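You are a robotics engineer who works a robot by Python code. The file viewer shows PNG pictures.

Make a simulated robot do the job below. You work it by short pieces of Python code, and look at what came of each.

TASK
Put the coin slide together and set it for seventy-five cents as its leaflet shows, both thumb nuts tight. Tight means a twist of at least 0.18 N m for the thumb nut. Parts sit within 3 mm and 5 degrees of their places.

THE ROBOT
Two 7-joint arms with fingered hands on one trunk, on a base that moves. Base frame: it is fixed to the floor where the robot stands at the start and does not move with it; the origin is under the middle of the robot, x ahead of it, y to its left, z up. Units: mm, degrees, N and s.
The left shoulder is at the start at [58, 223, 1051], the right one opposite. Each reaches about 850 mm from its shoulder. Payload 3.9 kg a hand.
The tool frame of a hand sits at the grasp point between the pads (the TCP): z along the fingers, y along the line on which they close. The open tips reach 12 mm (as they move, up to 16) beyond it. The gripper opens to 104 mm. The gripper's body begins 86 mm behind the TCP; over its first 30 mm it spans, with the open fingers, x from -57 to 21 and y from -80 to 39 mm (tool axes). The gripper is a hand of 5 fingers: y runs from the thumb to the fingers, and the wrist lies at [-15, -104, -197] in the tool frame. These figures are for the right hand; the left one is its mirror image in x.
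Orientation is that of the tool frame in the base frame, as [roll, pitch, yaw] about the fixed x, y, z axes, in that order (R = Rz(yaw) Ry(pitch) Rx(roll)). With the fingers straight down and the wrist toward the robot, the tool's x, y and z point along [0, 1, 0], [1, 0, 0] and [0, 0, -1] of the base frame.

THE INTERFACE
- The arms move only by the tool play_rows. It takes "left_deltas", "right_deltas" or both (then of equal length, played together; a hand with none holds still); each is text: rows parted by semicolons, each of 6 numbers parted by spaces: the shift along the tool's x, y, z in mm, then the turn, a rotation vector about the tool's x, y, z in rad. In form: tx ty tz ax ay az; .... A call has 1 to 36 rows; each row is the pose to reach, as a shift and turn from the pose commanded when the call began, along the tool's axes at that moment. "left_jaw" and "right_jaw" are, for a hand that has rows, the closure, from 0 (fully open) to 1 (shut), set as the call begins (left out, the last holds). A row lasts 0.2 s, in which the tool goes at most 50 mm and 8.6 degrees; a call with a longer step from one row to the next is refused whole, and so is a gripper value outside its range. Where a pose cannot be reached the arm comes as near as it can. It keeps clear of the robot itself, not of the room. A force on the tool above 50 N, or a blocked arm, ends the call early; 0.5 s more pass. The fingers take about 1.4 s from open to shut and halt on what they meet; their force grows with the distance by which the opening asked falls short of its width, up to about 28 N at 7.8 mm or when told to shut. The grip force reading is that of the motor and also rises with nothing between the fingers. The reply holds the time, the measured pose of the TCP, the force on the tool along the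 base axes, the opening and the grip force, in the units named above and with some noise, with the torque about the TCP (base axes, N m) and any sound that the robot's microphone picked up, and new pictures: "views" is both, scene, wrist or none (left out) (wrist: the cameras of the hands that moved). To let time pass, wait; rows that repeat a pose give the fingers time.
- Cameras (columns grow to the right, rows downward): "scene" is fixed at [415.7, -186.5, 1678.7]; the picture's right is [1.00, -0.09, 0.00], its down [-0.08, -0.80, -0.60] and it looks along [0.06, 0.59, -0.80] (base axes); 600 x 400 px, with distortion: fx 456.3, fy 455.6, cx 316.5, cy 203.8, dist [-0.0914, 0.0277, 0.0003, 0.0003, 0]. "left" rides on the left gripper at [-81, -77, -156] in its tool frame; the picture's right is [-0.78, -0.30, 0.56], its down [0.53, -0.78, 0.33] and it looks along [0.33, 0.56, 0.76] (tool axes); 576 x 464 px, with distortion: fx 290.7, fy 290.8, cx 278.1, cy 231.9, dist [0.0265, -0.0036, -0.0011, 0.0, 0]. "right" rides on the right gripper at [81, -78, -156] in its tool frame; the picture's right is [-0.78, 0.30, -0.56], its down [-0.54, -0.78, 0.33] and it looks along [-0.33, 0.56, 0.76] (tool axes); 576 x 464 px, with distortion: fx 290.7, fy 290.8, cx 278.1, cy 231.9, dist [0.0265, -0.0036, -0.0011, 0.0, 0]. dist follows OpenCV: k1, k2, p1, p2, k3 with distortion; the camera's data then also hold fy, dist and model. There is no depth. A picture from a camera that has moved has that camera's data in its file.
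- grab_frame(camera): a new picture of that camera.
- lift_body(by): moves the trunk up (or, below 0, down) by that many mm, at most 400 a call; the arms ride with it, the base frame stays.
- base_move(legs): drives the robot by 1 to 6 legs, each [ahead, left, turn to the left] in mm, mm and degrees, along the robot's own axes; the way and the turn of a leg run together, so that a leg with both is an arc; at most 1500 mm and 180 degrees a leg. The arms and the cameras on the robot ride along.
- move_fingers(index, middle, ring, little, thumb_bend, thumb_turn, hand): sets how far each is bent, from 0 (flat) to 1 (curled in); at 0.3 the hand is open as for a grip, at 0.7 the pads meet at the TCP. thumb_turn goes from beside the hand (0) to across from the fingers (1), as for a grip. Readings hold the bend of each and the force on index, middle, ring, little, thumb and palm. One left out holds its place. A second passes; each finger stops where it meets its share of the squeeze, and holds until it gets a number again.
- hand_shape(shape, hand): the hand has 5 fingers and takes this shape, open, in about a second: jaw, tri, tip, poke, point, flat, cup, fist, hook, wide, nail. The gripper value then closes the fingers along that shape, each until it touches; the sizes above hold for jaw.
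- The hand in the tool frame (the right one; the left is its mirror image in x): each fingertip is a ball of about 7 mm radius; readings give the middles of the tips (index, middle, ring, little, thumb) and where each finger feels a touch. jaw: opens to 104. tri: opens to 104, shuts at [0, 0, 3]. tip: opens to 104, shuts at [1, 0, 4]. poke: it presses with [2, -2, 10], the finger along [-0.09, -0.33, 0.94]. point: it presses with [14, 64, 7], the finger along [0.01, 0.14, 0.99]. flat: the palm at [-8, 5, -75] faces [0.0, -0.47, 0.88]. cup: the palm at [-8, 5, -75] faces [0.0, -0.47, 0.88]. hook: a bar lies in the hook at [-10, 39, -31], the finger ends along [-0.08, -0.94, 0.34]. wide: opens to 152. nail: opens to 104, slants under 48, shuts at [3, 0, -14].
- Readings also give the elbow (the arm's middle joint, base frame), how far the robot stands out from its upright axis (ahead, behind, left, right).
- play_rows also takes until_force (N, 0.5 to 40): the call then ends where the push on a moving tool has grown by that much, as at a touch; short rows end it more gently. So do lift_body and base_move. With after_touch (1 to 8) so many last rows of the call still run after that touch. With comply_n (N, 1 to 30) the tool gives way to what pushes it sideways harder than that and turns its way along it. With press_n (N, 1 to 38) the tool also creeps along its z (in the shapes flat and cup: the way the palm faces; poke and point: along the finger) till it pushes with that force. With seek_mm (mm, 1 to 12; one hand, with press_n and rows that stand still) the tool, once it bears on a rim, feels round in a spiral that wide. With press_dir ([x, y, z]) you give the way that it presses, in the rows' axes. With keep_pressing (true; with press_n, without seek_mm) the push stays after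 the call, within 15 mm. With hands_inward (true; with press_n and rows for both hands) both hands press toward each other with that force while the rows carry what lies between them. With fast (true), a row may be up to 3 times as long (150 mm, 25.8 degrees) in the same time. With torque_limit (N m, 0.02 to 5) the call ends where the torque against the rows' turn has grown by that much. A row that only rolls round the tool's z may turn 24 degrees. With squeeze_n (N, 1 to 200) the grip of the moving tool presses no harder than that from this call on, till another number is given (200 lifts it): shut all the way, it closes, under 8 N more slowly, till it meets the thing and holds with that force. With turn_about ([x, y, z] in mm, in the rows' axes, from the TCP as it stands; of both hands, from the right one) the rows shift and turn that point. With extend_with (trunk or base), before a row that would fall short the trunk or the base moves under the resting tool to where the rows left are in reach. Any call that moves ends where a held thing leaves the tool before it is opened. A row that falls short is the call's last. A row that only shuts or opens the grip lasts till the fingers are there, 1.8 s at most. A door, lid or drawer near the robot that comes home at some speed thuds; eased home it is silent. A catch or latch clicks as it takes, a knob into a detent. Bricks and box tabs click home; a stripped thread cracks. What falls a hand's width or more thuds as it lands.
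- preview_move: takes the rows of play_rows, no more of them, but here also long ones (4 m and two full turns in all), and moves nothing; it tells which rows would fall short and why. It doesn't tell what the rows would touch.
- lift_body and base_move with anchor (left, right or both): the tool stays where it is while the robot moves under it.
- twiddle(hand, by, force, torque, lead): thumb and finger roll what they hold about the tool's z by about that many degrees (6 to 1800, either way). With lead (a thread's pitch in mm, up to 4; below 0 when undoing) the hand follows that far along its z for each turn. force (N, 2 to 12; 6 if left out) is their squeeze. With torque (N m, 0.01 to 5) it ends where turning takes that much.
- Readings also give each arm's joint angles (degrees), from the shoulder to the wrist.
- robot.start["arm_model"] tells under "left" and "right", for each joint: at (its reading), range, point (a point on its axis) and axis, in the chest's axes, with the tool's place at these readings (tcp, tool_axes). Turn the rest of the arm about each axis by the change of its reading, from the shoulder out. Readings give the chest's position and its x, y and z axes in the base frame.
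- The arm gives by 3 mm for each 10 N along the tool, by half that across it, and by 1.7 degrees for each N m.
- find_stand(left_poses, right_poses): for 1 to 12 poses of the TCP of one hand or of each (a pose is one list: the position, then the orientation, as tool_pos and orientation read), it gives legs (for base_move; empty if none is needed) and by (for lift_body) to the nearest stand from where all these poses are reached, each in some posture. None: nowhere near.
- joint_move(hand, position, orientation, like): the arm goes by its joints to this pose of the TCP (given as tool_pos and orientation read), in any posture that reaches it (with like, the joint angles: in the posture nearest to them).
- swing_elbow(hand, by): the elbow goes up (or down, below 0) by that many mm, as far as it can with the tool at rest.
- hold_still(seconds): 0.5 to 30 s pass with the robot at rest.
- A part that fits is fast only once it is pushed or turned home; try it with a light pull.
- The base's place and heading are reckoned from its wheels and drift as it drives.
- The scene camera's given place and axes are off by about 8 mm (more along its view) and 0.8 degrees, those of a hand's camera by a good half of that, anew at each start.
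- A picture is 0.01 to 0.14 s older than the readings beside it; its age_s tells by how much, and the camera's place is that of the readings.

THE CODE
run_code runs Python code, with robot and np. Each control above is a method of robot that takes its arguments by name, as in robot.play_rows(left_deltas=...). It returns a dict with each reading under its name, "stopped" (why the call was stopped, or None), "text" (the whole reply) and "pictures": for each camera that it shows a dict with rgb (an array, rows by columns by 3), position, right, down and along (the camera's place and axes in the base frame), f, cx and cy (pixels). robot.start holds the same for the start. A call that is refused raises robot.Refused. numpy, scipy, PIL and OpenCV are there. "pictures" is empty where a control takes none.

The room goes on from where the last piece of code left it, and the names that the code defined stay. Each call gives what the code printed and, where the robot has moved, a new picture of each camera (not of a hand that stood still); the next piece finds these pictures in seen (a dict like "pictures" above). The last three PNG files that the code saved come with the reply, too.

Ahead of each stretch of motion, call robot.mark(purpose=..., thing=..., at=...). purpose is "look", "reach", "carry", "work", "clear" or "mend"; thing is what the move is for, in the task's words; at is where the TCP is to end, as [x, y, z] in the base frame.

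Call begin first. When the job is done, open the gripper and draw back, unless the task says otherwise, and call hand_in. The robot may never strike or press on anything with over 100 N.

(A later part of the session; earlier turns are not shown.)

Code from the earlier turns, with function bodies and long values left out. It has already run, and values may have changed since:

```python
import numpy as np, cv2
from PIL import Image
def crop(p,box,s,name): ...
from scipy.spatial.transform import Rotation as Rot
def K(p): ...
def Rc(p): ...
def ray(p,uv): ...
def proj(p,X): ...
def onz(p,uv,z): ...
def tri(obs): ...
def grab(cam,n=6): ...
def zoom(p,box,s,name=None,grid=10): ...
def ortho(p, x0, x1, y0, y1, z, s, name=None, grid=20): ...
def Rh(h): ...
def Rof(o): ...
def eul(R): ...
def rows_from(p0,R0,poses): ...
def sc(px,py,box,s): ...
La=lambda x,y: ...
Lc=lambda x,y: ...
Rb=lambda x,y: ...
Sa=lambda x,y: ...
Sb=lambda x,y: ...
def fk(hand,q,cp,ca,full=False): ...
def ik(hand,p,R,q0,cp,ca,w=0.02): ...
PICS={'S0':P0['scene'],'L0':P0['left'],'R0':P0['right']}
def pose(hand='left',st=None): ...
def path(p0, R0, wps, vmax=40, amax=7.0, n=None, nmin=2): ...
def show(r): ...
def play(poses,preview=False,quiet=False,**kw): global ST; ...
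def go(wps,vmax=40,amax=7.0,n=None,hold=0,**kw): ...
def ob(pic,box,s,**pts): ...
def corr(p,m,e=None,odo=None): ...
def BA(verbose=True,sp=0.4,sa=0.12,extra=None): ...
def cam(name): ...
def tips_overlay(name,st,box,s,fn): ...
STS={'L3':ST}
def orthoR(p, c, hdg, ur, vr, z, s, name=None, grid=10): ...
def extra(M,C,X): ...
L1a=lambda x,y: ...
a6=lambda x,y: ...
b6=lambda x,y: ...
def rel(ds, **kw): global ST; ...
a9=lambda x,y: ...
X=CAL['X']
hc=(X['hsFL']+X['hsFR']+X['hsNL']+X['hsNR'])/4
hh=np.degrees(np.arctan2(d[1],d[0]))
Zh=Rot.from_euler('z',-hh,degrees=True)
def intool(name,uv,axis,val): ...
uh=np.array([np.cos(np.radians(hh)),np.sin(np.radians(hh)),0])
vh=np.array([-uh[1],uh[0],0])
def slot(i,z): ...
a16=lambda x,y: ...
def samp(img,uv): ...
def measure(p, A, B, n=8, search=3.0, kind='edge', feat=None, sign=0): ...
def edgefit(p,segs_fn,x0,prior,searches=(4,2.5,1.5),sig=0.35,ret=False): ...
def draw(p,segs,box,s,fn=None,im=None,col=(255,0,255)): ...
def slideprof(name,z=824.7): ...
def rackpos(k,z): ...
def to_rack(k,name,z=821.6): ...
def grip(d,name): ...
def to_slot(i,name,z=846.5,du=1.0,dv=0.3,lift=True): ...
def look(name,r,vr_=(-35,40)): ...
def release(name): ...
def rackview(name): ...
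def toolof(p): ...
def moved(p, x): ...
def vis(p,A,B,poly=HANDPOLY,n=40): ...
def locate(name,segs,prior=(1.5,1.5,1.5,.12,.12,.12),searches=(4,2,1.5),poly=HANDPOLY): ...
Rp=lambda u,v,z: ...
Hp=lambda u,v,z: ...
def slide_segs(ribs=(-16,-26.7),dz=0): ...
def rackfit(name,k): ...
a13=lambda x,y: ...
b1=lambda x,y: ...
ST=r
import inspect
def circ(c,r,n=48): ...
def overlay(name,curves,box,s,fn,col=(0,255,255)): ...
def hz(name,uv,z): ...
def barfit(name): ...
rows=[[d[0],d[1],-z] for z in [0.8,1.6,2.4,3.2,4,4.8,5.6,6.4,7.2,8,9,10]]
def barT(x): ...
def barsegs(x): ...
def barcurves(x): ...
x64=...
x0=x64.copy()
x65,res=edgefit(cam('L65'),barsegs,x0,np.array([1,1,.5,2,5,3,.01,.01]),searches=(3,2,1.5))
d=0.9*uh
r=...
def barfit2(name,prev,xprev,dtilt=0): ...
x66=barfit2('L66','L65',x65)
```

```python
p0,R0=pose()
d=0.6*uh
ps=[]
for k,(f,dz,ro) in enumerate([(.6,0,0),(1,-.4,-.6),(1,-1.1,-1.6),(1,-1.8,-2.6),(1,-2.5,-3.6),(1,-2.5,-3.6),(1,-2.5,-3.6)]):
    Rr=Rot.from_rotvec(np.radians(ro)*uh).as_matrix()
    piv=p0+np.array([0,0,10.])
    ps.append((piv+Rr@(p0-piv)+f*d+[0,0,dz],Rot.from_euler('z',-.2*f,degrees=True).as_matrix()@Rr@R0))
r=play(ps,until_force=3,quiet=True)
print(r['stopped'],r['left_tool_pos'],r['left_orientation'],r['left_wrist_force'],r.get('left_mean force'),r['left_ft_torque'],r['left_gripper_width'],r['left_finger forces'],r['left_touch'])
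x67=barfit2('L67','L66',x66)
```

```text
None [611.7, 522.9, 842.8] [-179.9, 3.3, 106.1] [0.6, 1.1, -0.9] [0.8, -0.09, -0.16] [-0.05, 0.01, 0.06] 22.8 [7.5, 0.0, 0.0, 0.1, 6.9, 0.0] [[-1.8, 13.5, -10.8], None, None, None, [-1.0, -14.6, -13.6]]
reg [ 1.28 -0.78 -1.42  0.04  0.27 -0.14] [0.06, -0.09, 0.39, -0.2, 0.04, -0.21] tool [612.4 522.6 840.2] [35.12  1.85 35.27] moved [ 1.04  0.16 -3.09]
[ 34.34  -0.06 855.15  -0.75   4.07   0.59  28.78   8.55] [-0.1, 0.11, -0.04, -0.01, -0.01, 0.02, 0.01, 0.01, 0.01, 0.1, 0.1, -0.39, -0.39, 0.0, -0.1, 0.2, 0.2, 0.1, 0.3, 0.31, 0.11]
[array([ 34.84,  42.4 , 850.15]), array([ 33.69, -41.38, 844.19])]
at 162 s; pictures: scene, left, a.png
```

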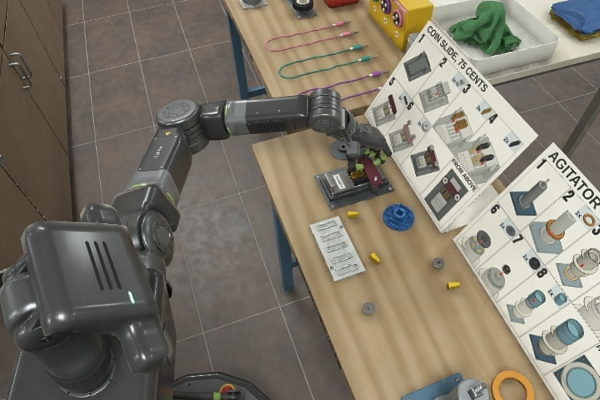

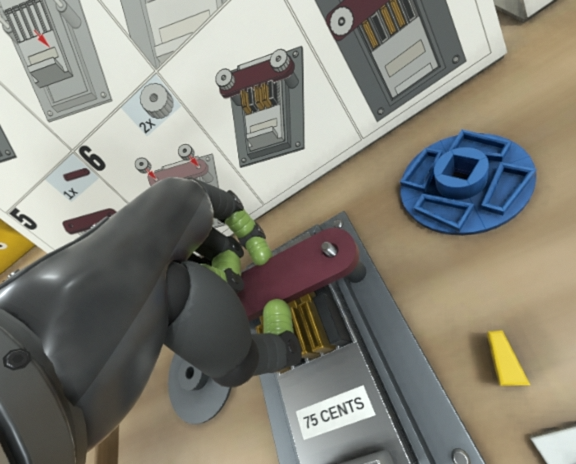

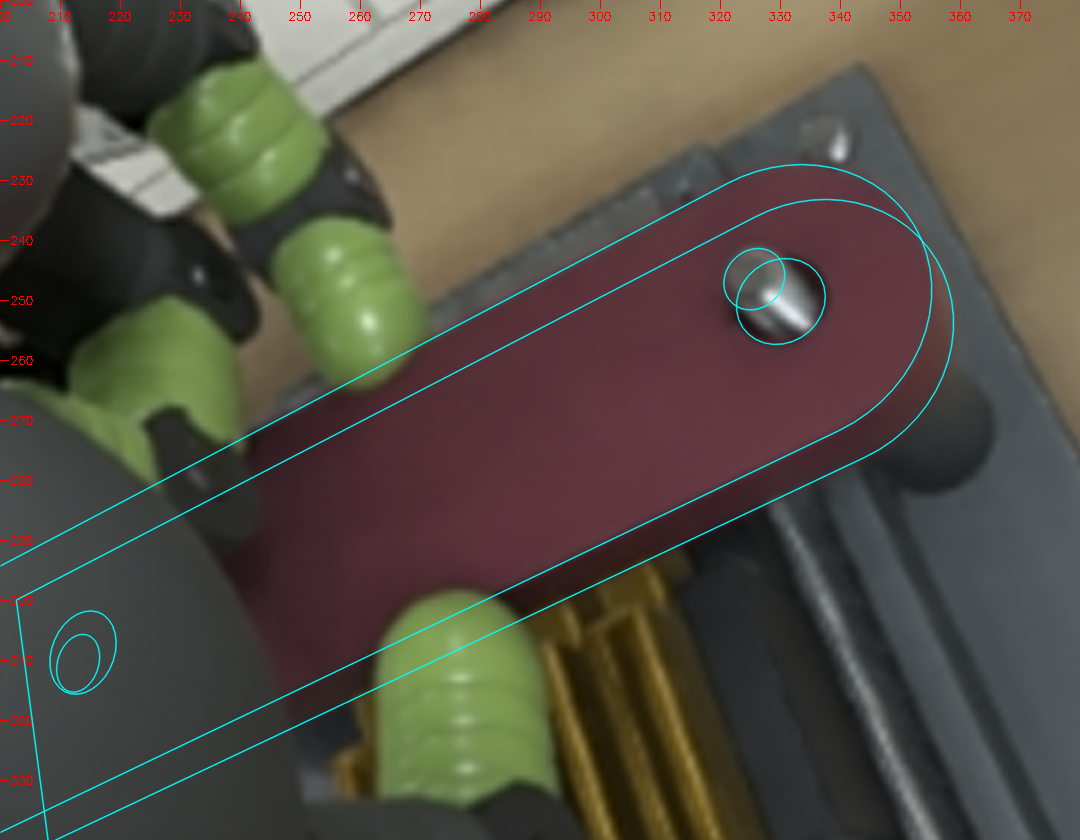

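```python
r=rel([[0,0,-1],[0,0,-2],[0,0,-3],[0,0,-4]],until_force=2.5,quiet=True)
print(r['stopped'],r['left_tool_pos'],r['left_orientation'],r['left_wrist_force'],r.get('left_mean force'),r['left_ft_torque'],r['left_gripper_width'],r['left_finger forces'],r['left_touch'])
robot.mark(purpose='clear',thing='bar',at=list(pose()[0]))
r=rel([[0,0,0]],left_jaw=0.62)
PICS['L68']=grab('left',10); STS['L68']=ST
p,x,res,sd=locate('L68',slide_segs(ribs=()))
print(x.round(2),res,toolof(p)[0])
x0=x67.copy();x0[:6]=[34,0,842,0,0,0]
xb,res=edgefit(p,barsegs,x0,np.array([1,1,3,2,5,3,.01,.01]),searches=(4,3,2,1.5));print(xb.round(2),res)
overlay('L68',barcurves(xb)+[circ(Hp(33.6,42,859),3),circ(Hp(33.6,-42,859),3)],(200,200,380,340),6,'a.png')
```

```text
None [611.7, 521.7, 837.7] [-179.9, 3.4, 106.2] [2.6, 1.1, -1.2] None [0.02, 0.03, 0.0] 22.6 [8.1, 0.1, 0.0, 0.0, 5.8, 0.1] [[-1.9, 14.1, -11.1], None, None, None, [-1.2, -15.4, -14.1]]
stopped: None
   time_s: 165.1
   left_tool_pos: [611.2, 521.3, 838.2]
   left_orientation: [179.9, 3.3, 106.1]
   left_wrist_force: [0.6, 0.0, -0.1]
   left_mean force: [0.38, 0.25, -0.31]
   left_ft_torque: [0.01, 0.01, -0.03]
   left_gripper_width: 41.6
   left_gripper_force: 0.0
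   left_shape: nail
   left_bend: [0.64, 0.93, 0.95, 0.96, 0.43, 1.0]
   left_finger forces: [0.1, 0.0, 0.0, 0.1, 0.0, 0.0]
   left_fingertips: [[-1.4, 26.9, -14.7], [9.0, -4.1, -46.9], [25.1, -7.2, -55.2], [35.7, -7.7, -62.1], [-1.9, -28.4, -14.4]]
   left_joint angles: [27.7, 79.3, -11.5, 96.9, 66.9, -63.3, 28.4]
   left joints allow a turn about the tool's z of: [110.0, -160.0]
[ 1.54 -0.38 -2.35  0.03  0.35 -0.06] [0.04, -0.1, 0.34, -0.17, 0.04, -0.3] [611.71387063 521.79875717 837.25612569]
[ 34.69   0.41 842.42  -1.32  -0.63   0.09  28.78   8.55] [0.01, 0.15, -0.01, 0.0, -0.37, 0.01, -0.08, 0.12, 0.31, -0.0, 0.08, -0.65, -0.27, -0.19, 0.09, 0.28, 0.17, 0.27, 0.07, -0.03, 0.26]
at 165 s; pictures: scene, left, a.png
```

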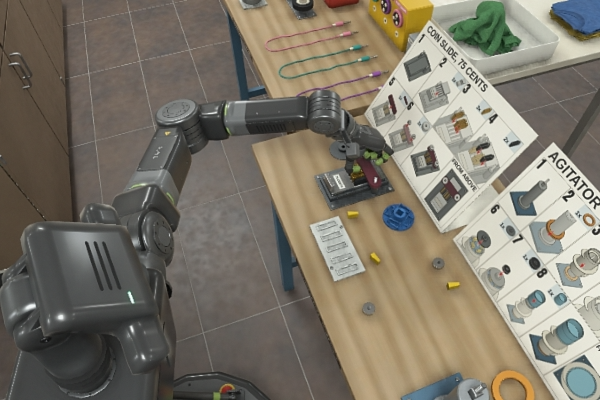

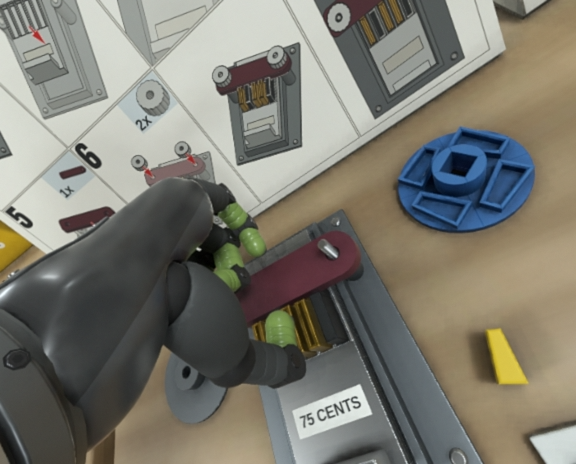

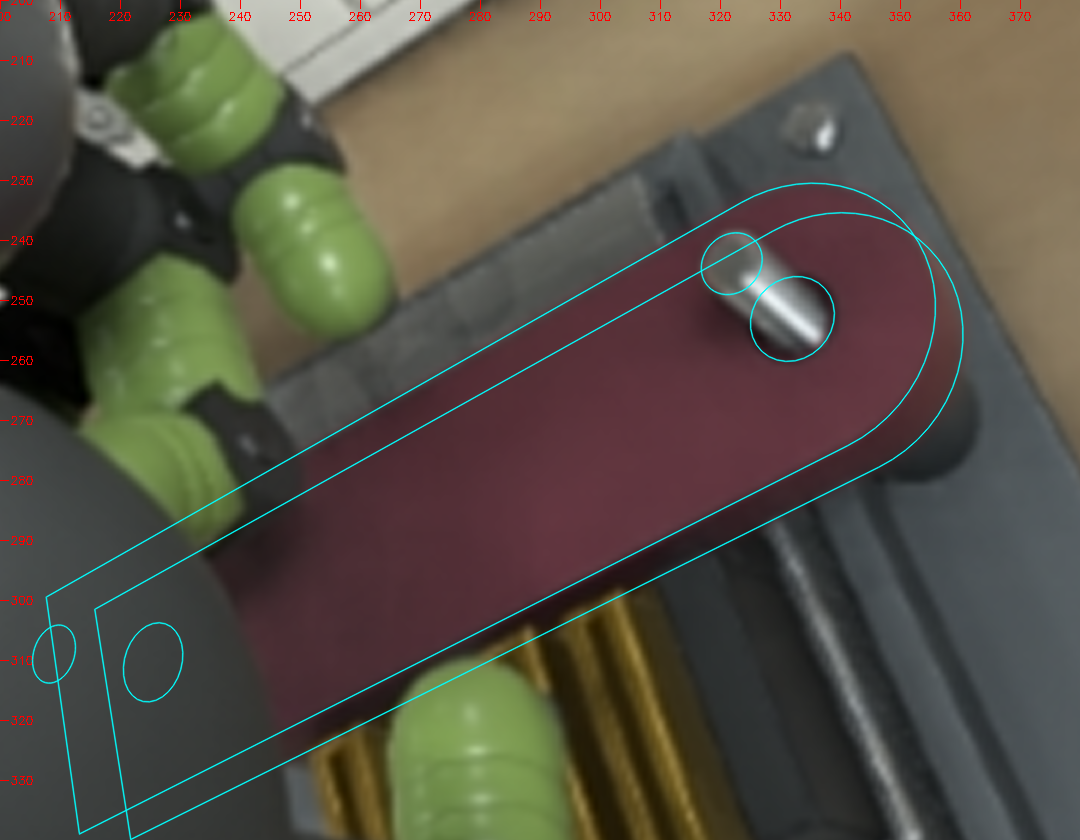

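```python
PICS['S68']=grab('scene',8)
zoom(PICS['S68'],(300,120,560,400),4,'a.png',grid=20)
s=cam('S68')
for uv in [(455,243),(520,345),(446,231),(438,264),(453,286),(368,309)]:
    print(uv,np.round(onz(s,uv,800.5),1))
nF=X['nutF'].copy(); nN=X['nutN'].copy()
p0,R0=pose()
wps=[(p0+[0,0,35],Rh(15)),(np.array([655,420,895.]),Rh(12)),(np.array([715,290,870.]),Rh(8)),(np.array([nF[0],nF[1],828.]),Rh(8))]
ps=path(p0,R0,wps,40); print(len(ps)); play(ps,preview=True)
```

```text
(455, 243) [[781.7 319.3 800.5]]
(520, 345) [[847.7  75.2 800.5]]
(446, 231) [[769.8 352.8 800.5]]
(438, 264) [[729.6 270.9 800.5]]
(453, 286) [[748.2 215.8 800.5]]
(368, 309) [[560.3 183.7 800.5]]
12
every row is in reach
left fingertips at the last pose, as now bent (base frame): [[753.0, 271.0, 842.0], [721.0, 277.0, 875.0], [715.0, 292.0, 884.0], [713.0, 303.0, 890.0], [698.0, 263.0, 844.0]]
at 165 s; pictures: scene, a.png
```

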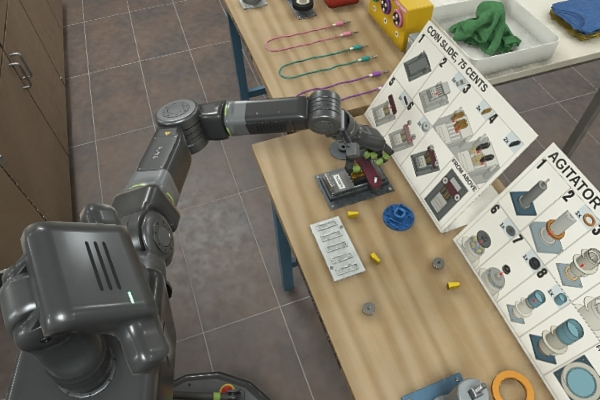

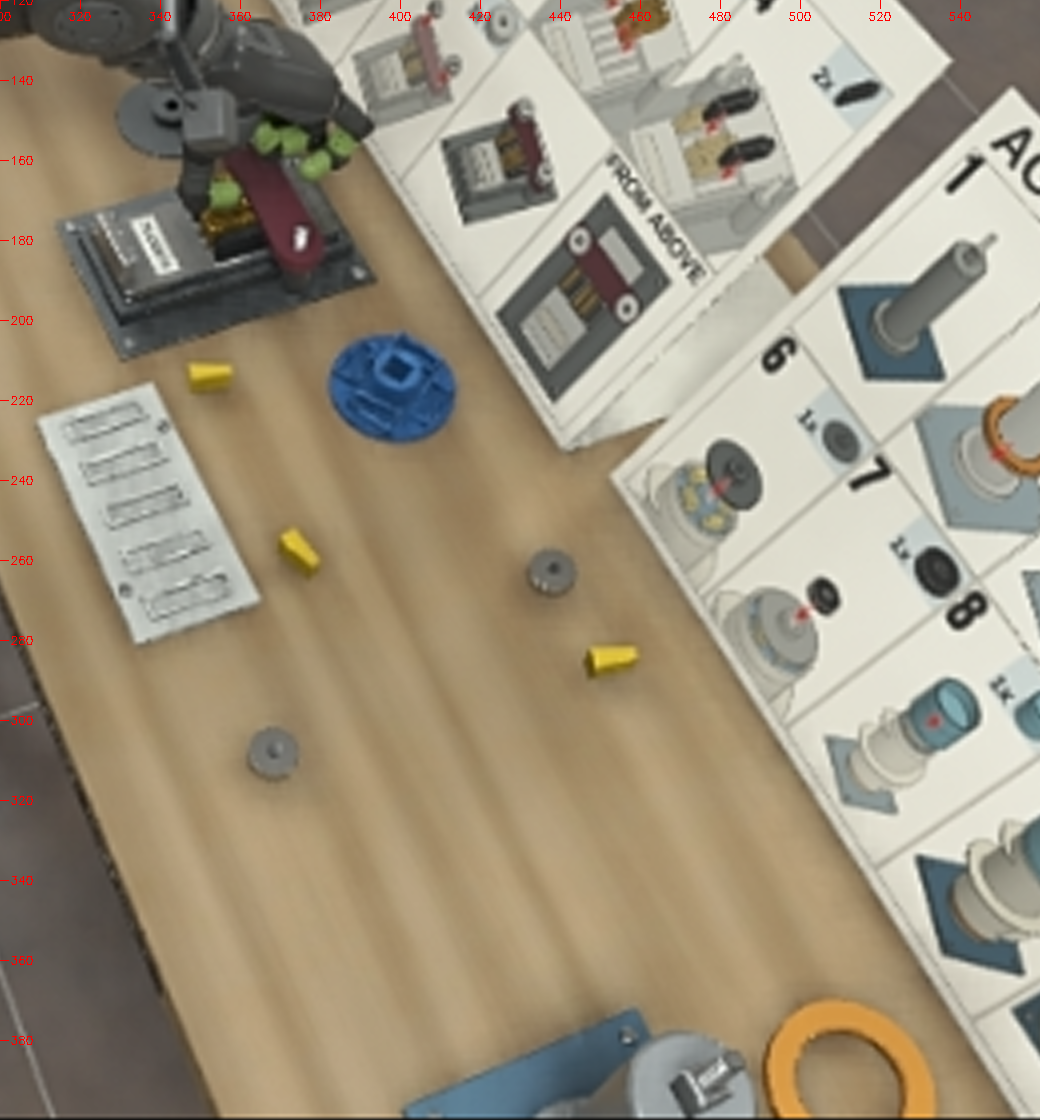

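```python
robot.mark(purpose='reach',thing='first thumb nut',at=[nF[0],nF[1],796])
wps=[(p0+[0,0,35],Rh(15)),(np.array([650,420,895.]),Rh(14)),(np.array([712,290,870.]),Rh(12)),(np.array([nF[0],nF[1],828.]),Rh(12))]
r=go(wps,vmax=40,hold=1)
PICS['L69']=grab('left',10); STS['L69']=ST
print(toolof(cam('L69'))[0])
tips_overlay('L69',ST,(220,210,380,350),7,'a.png')
Image.fromarray(orthoR(cam('L69'),nF,12,(-30,30),(-30,30),814.5,16,grid=5)).save('b.png')
```

```text
stopped: None
   time_s: 168.5
   left_tool_pos: [727.2, 270.5, 829.9]
   left_orientation: [-179.7, -0.2, 102.3]
   left_wrist_force: [0.5, 0.1, 0.0]
   left_ft_torque: [-0.01, -0.02, 0.0]
   left_gripper_width: 41.6
   left_gripper_force: 0.1
   left_shape: nail
   left_bend: [0.64, 0.93, 0.95, 0.96, 0.43, 1.0]
   left_finger forces: [0.1, 0.1, 0.0, 0.1, 0.1, 0.0]
   left_fingertips: [[-1.4, 26.9, -14.7], [9.0, -2.6, -46.7], [25.3, -7.0, -55.4], [35.7, -7.7, -62.1], [-1.9, -28.4, -14.4]]
   left_joint angles: [62.8, 37.4, -38.0, 94.1, 33.6, -89.8, 42.2]
   left joints allow a turn about the tool's z of: [120.0, -120.0]
[727.43763662 270.24043616 830.34654851]
at 169 s; pictures: scene, left, a.png, b.png
```

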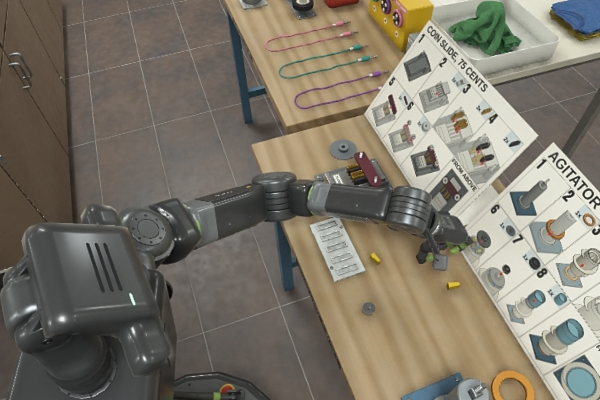

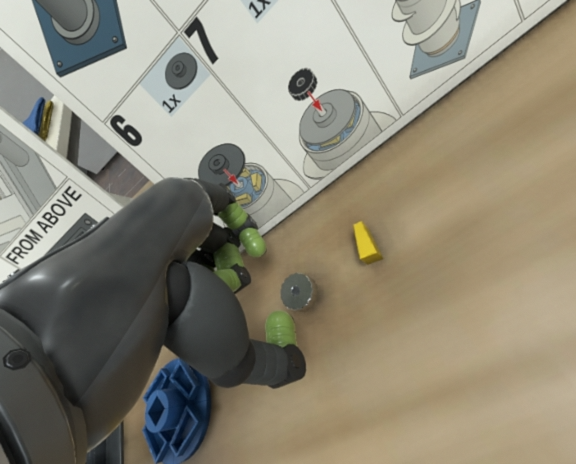

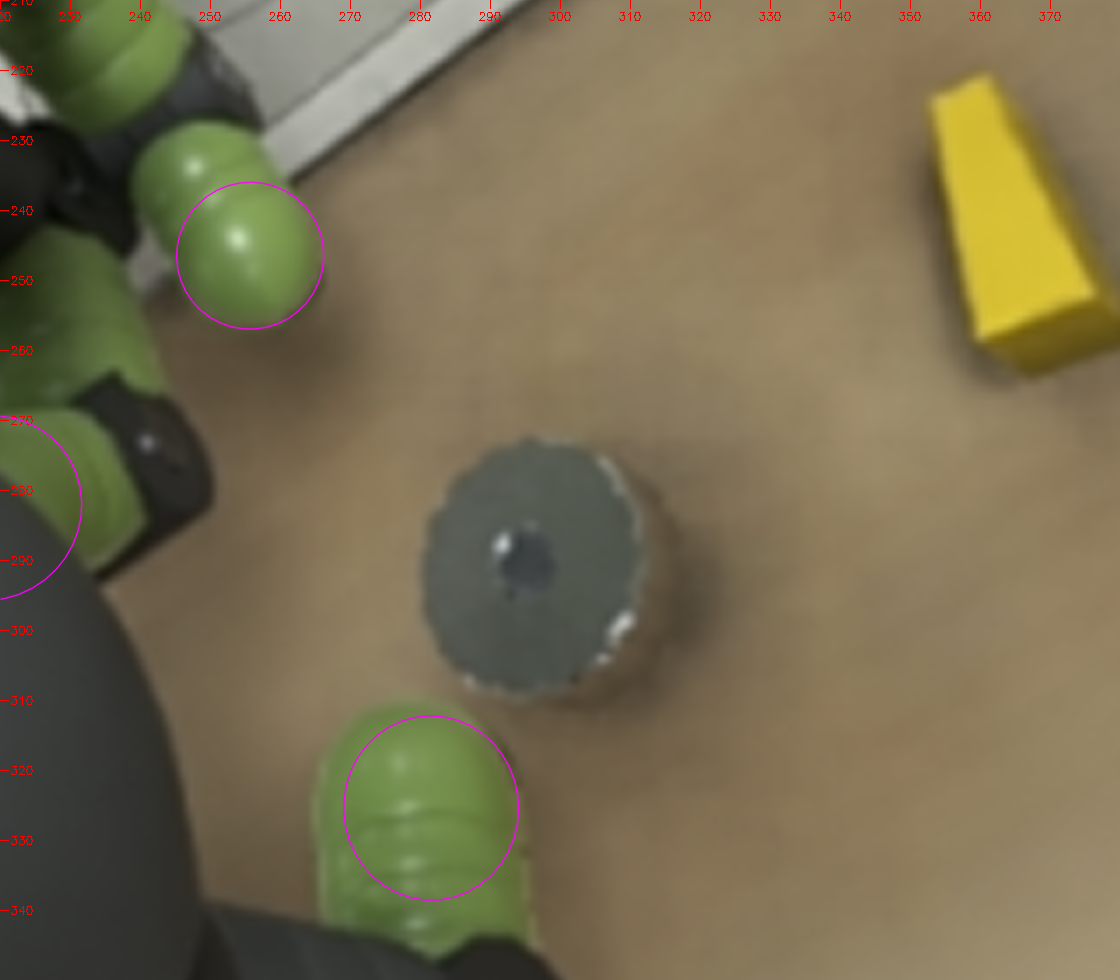

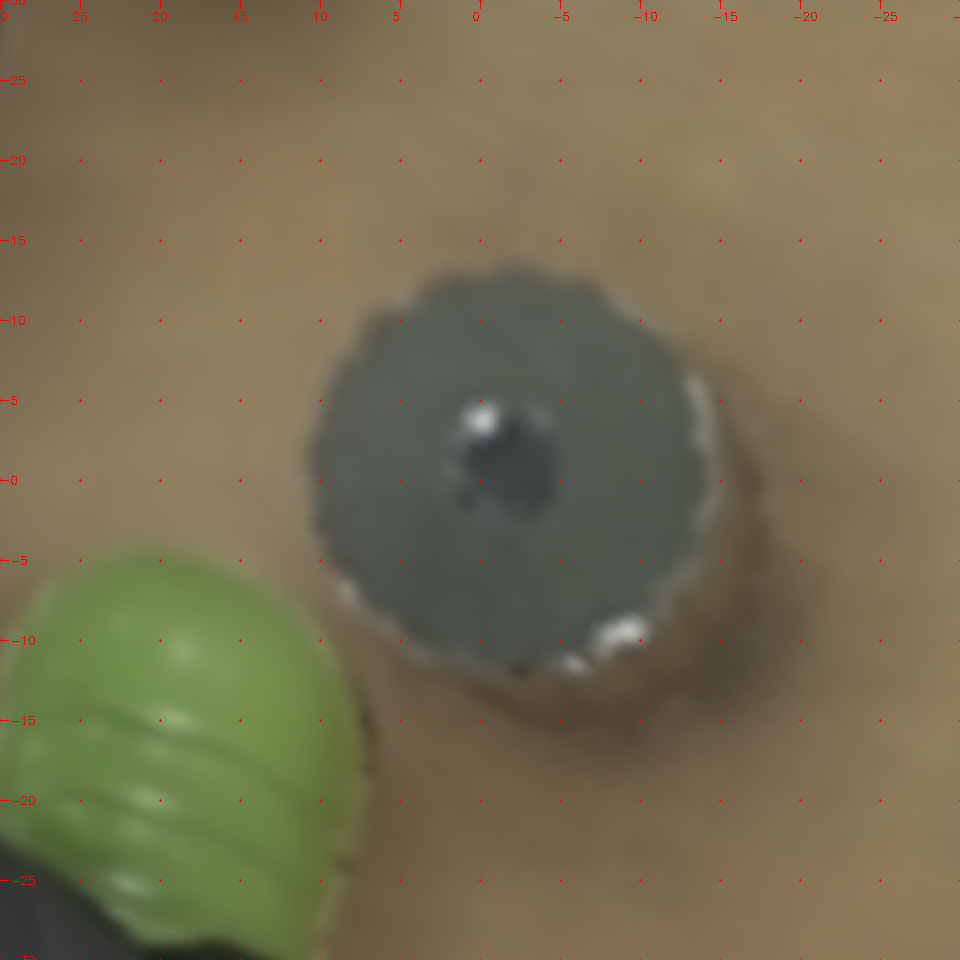

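```python
tiles=[]
for n in sorted(PICS,key=lambda s:(s[0],int(''.join(c for c in s[1:] if c.isdigit()) or 0))):
    if n[0]!='L': continue
    try: p=cam(n)
    except Exception as e: continue
    for lab,P in (('F',nF),('N',nN)):
        if (P-p['position'])@p['along']<50: continue
        uv=proj(p,[P])[0]
        if 25<uv[0]<551 and 25<uv[1]<439:
            dd=P-p['position']
            tiles.append((n,lab,uv,np.linalg.norm(dd),np.degrees(np.arctan2(-dd[2],np.hypot(*dd[:2]))),np.degrees(np.arctan2(dd[1],dd[0]))))
for t in tiles: print(t[0],t[1],t[2].round(0),round(t[3]),round(t[4]),round(t[5]))
```

```text
L0 F [370. 105.] 587 44 -10
L0 N [487. 126.] 505 54 -33
L1 F [402. 141.] 515 52 -14
L2 F [249. 264.] 370 47 11
L2 N [411. 262.] 286 71 -26
L30 F [323.  44.] 316 32 8
L30 N [531. 135.] 200 56 -27
L31 F [324.  39.] 313 31 7
L31 N [539. 130.] 198 55 -28
L38 F [297.  65.] 312 32 14
L38 N [475. 169.] 190 60 -15
L39 F [298.  65.] 313 32 14
L39 N [475. 170.] 190 60 -15
L45 F [271.  87.] 313 31 20
L45 N [419. 199.] 183 62 4
L46 F [271.  89.] 313 31 21
L46 N [419. 201.] 184 63 4
L69 F [293. 293.] 205 57 59
at 169 s; pictures: none, as the robot has not moved
```

```python
def tile(n,P,half=24,s=8,curves=()):
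    p=cam(n); uv=proj(p,[P])[0]; box=np.array([uv[0]-half,uv[1]-half,uv[0]+half,uv[1]+half]).round().astype(int)
    im=zoom(PICS[n],box,s)
    for C in curves:
        q=proj(p,np.array(C))
        for a in q[::2]: cv2.circle(im,tuple(np.int32((a-box[:2])*s).tolist()),1,(0,255,255),-1)
    cv2.putText(im,n,(5,im.shape[0]-8),0,.6,(255,255,0),1)
    return im
cF=[circ(nF,12.8),circ([nF[0],nF[1],800.3],12.8)]; cN=[circ(nN,12.8),circ([nN[0],nN[1],800.3],12.8)]
row1=np.hstack([tile(n,nF-[0,0,6],curves=cF) for n in ('L30','L45','L69')])
row2=np.hstack([tile(n,nF-[0,0,6]) for n in ('L30','L45','L69')])
row3=np.hstack([tile(n,nN-[0,0,6],32,6,curves=cN) for n in ('L30','L38','L45')])
Image.fromarray(np.vstack([row1,row2,row3])).save('a.png')
```

```text
at 169 s; pictures: a.png
```

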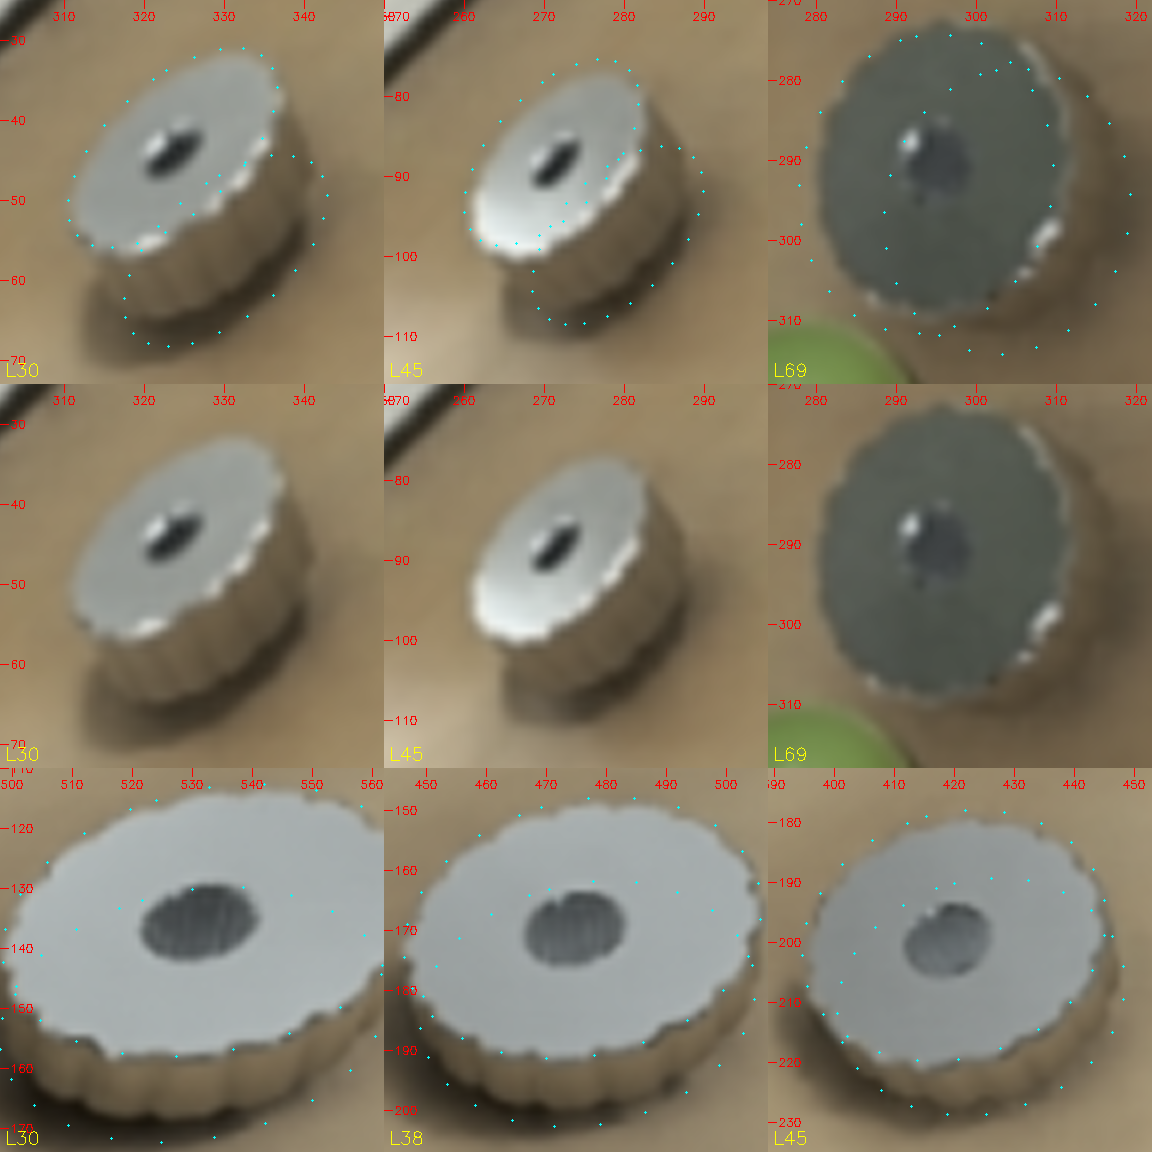

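```python
h=np.radians(12); u12=np.array([np.cos(h),np.sin(h),0]); v12=np.array([-np.sin(h),np.cos(h),0])
d=-0.4*u12-1.5*v12
r=rel([[d[0]*.5,d[1]*.5,-5],[d[0],d[1],-13],[d[0],d[1],-21],[d[0],d[1],-27],[d[0],d[1],-31],[d[0],d[1],-33]],until_force=3,quiet=True)
print(r['stopped'],r['left_tool_pos'],r['left_orientation'],r['left_wrist_force'],r['left_gripper_width'],r['left_finger forces'])
PICS['L70']=grab('left',10); STS['L70']=ST
t,Rt=toolof(cam('L70'));print(t)
tips_overlay('L70',ST,(220,210,340,350),8,'a.png')
Image.fromarray(orthoR(cam('L70'),t,12,(-35,35),(-30,30),814.5,14,grid=5)).save('b.png')
```

```text
None [724.9, 267.4, 796.1] [-179.7, -0.2, 102.3] [-0.1, 0.1, 0.4] 41.6 [0.1, 0.1, 0.0, 0.0, 0.1, 0.0]
[724.95926654 267.56322102 796.14663031]
at 170 s; pictures: scene, left, a.png, b.png
```

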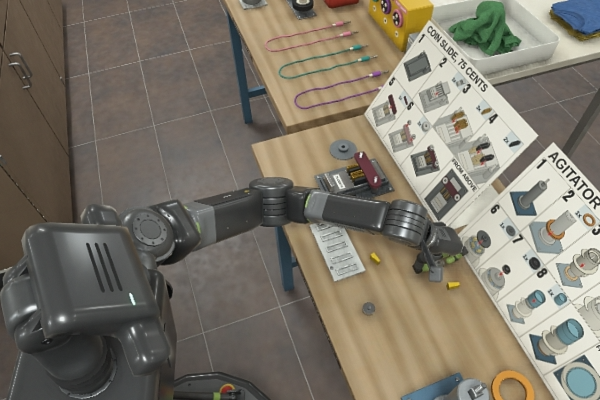

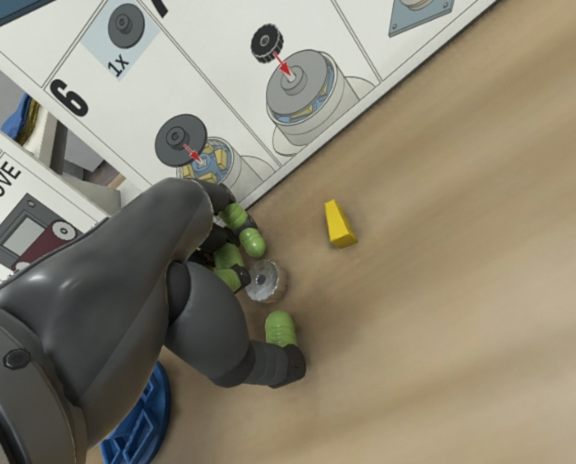

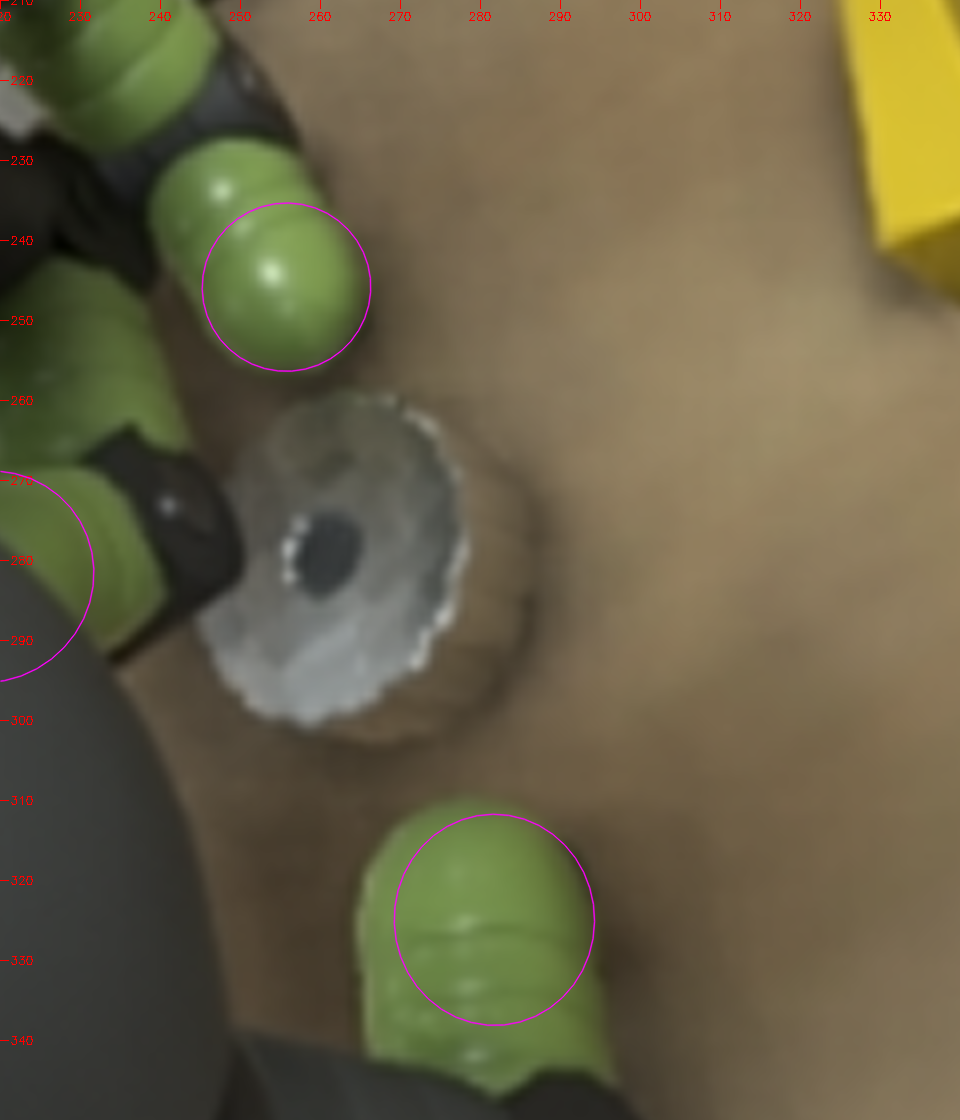

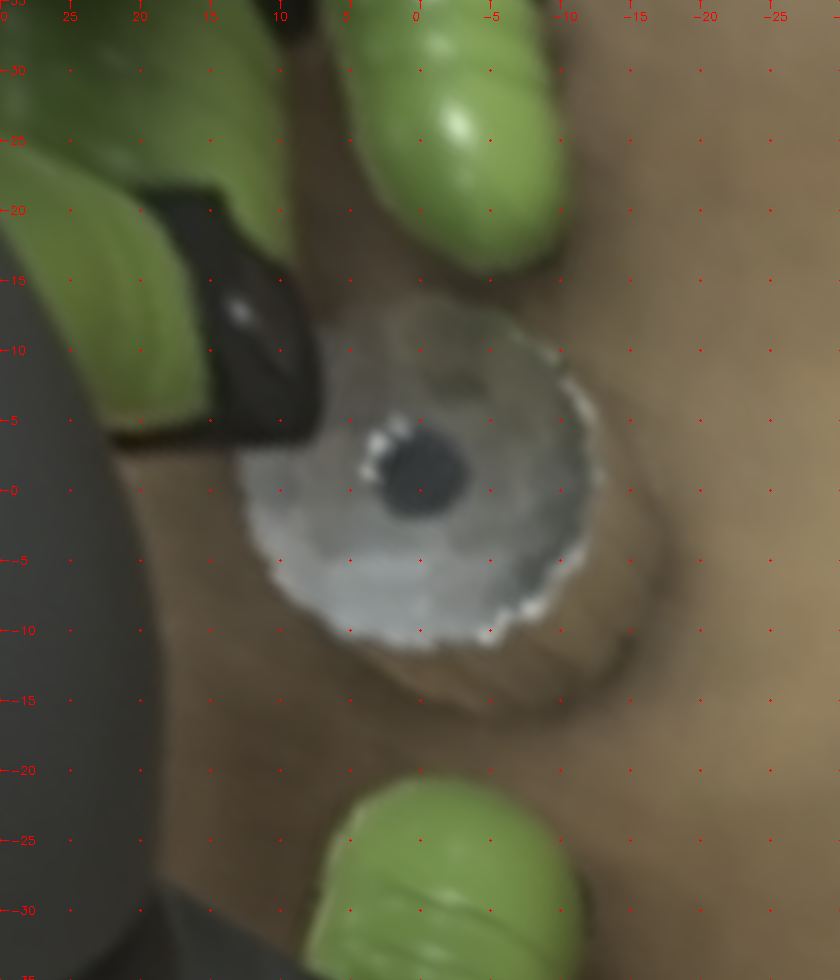

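```python
d=2.0*u12+1.6*v12
r=rel([[d[0],d[1],.4],[d[0],d[1],.4]],quiet=True)
PICS['L71']=grab('left',10); STS['L71']=ST
t,Rt=toolof(cam('L71'));print(t)
Image.fromarray(orthoR(cam('L71'),t,12,(-35,35),(-30,30),t[2]+18,14,grid=5)).save('a.png')
def nutfit(name,x0,fixz=False,arcs=((-200,60),),show_=None):
    # nut top circle in the tool frame; x = (x,y,z,r)
    p=cam(name); t,Rt=toolof(p)
    def segs(x):
        sg=[]
        for a0,a1 in arcs:
            for a in np.arange(a0,a1,15):
                A,B=np.radians([a,a+15]); sg.append((t+Rt@[x[0]+x[3]*np.cos(A),x[1]+x[3]*np.sin(A),x[2]],t+Rt@[x[0]+x[3]*np.cos(B),x[1]+x[3]*np.sin(B),x[2]],dict(n=1)))
        return sg
    return edgefit(p,segs,x0,np.array([2,2,.01 if fixz else 2,.01]),searches=(2.5,1.5))
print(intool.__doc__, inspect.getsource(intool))
```

```text
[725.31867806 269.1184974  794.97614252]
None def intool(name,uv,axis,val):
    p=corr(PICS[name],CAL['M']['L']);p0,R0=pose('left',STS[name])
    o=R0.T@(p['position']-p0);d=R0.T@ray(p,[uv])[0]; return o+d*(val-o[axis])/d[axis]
at 171 s; pictures: scene, a.png
```

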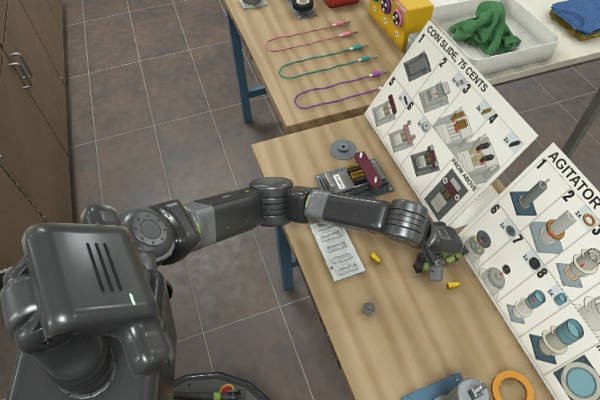

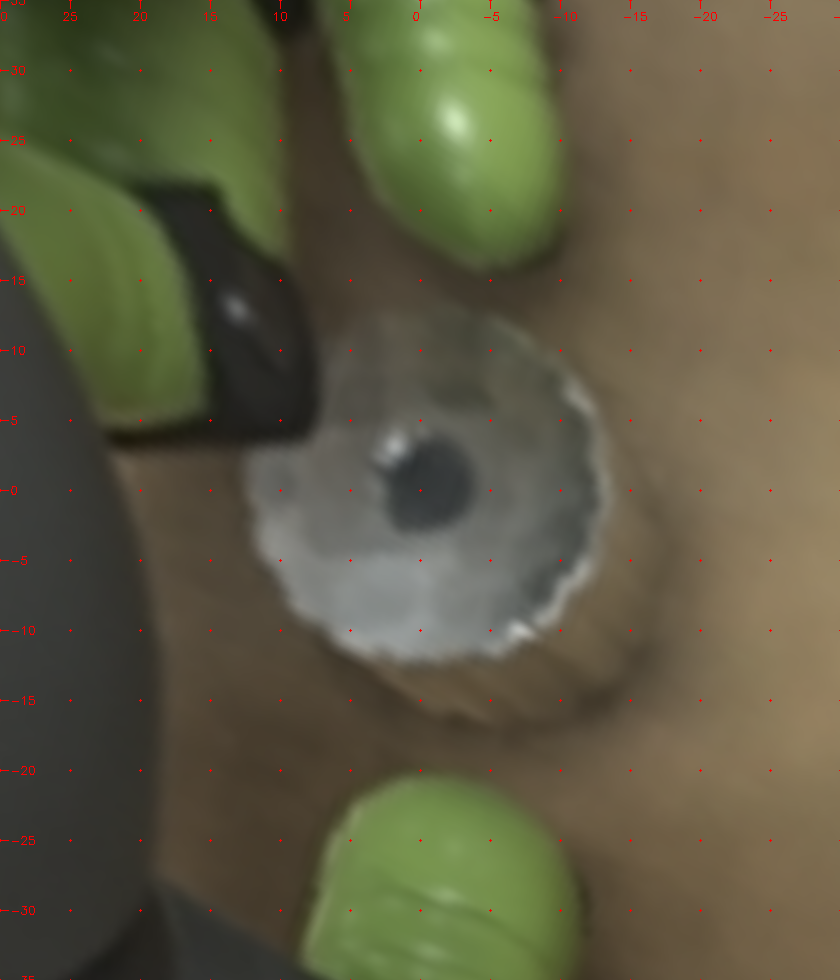

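```python
r=rel([[0,0,0]],left_jaw=1.0,squeeze_n=7)
PICS['L72']=grab('left',10); STS['L72']=ST
t,Rt=toolof(cam('L72'));print(t)
tips_overlay('L72',ST,(220,210,340,350),8,'a.png')
Image.fromarray(orthoR(cam('L72'),t,12,(-35,35),(-30,30),t[2]+18,14,grid=5)).save('b.png')
```

```text
stopped: None
   time_s: 172.5
   left_tool_pos: [726.1, 269.9, 797.3]
   left_orientation: [-179.8, -0.3, 102.3]
   left_wrist_force: [0.0, -1.2, -0.5]
   left_mean force: [-0.01, -0.04, 0.14]
   left_ft_torque: [-0.03, 0.0, -0.03]
   left_gripper_width: 19.8
   left_gripper_force: 7.3
   left_shape: nail
   left_bend: [0.72, 0.96, 0.98, 0.99, 0.5, 1.0]
   left_finger forces: [8.0, 0.1, 0.0, 0.1, 7.9, 0.0]
   left_fingertips: [[-2.3, 16.6, -12.9], [8.8, -3.3, -53.2], [24.9, -7.0, -59.8], [36.2, -7.1, -65.8], [-3.3, -19.0, -14.7]]
   left_touch: [[-2.5, 11.7, -13.6], -, -, -, [-1.3, -13.1, -15.2]]
   left_joint angles: [59.2, 37.2, -38.8, 93.3, 31.4, -86.0, 43.0]
   left joints allow a turn about the tool's z of: [120.0, -120.0]
[726.49206039 269.88362064 795.1576901 ]
at 172 s; pictures: scene, left, a.png, b.png
```

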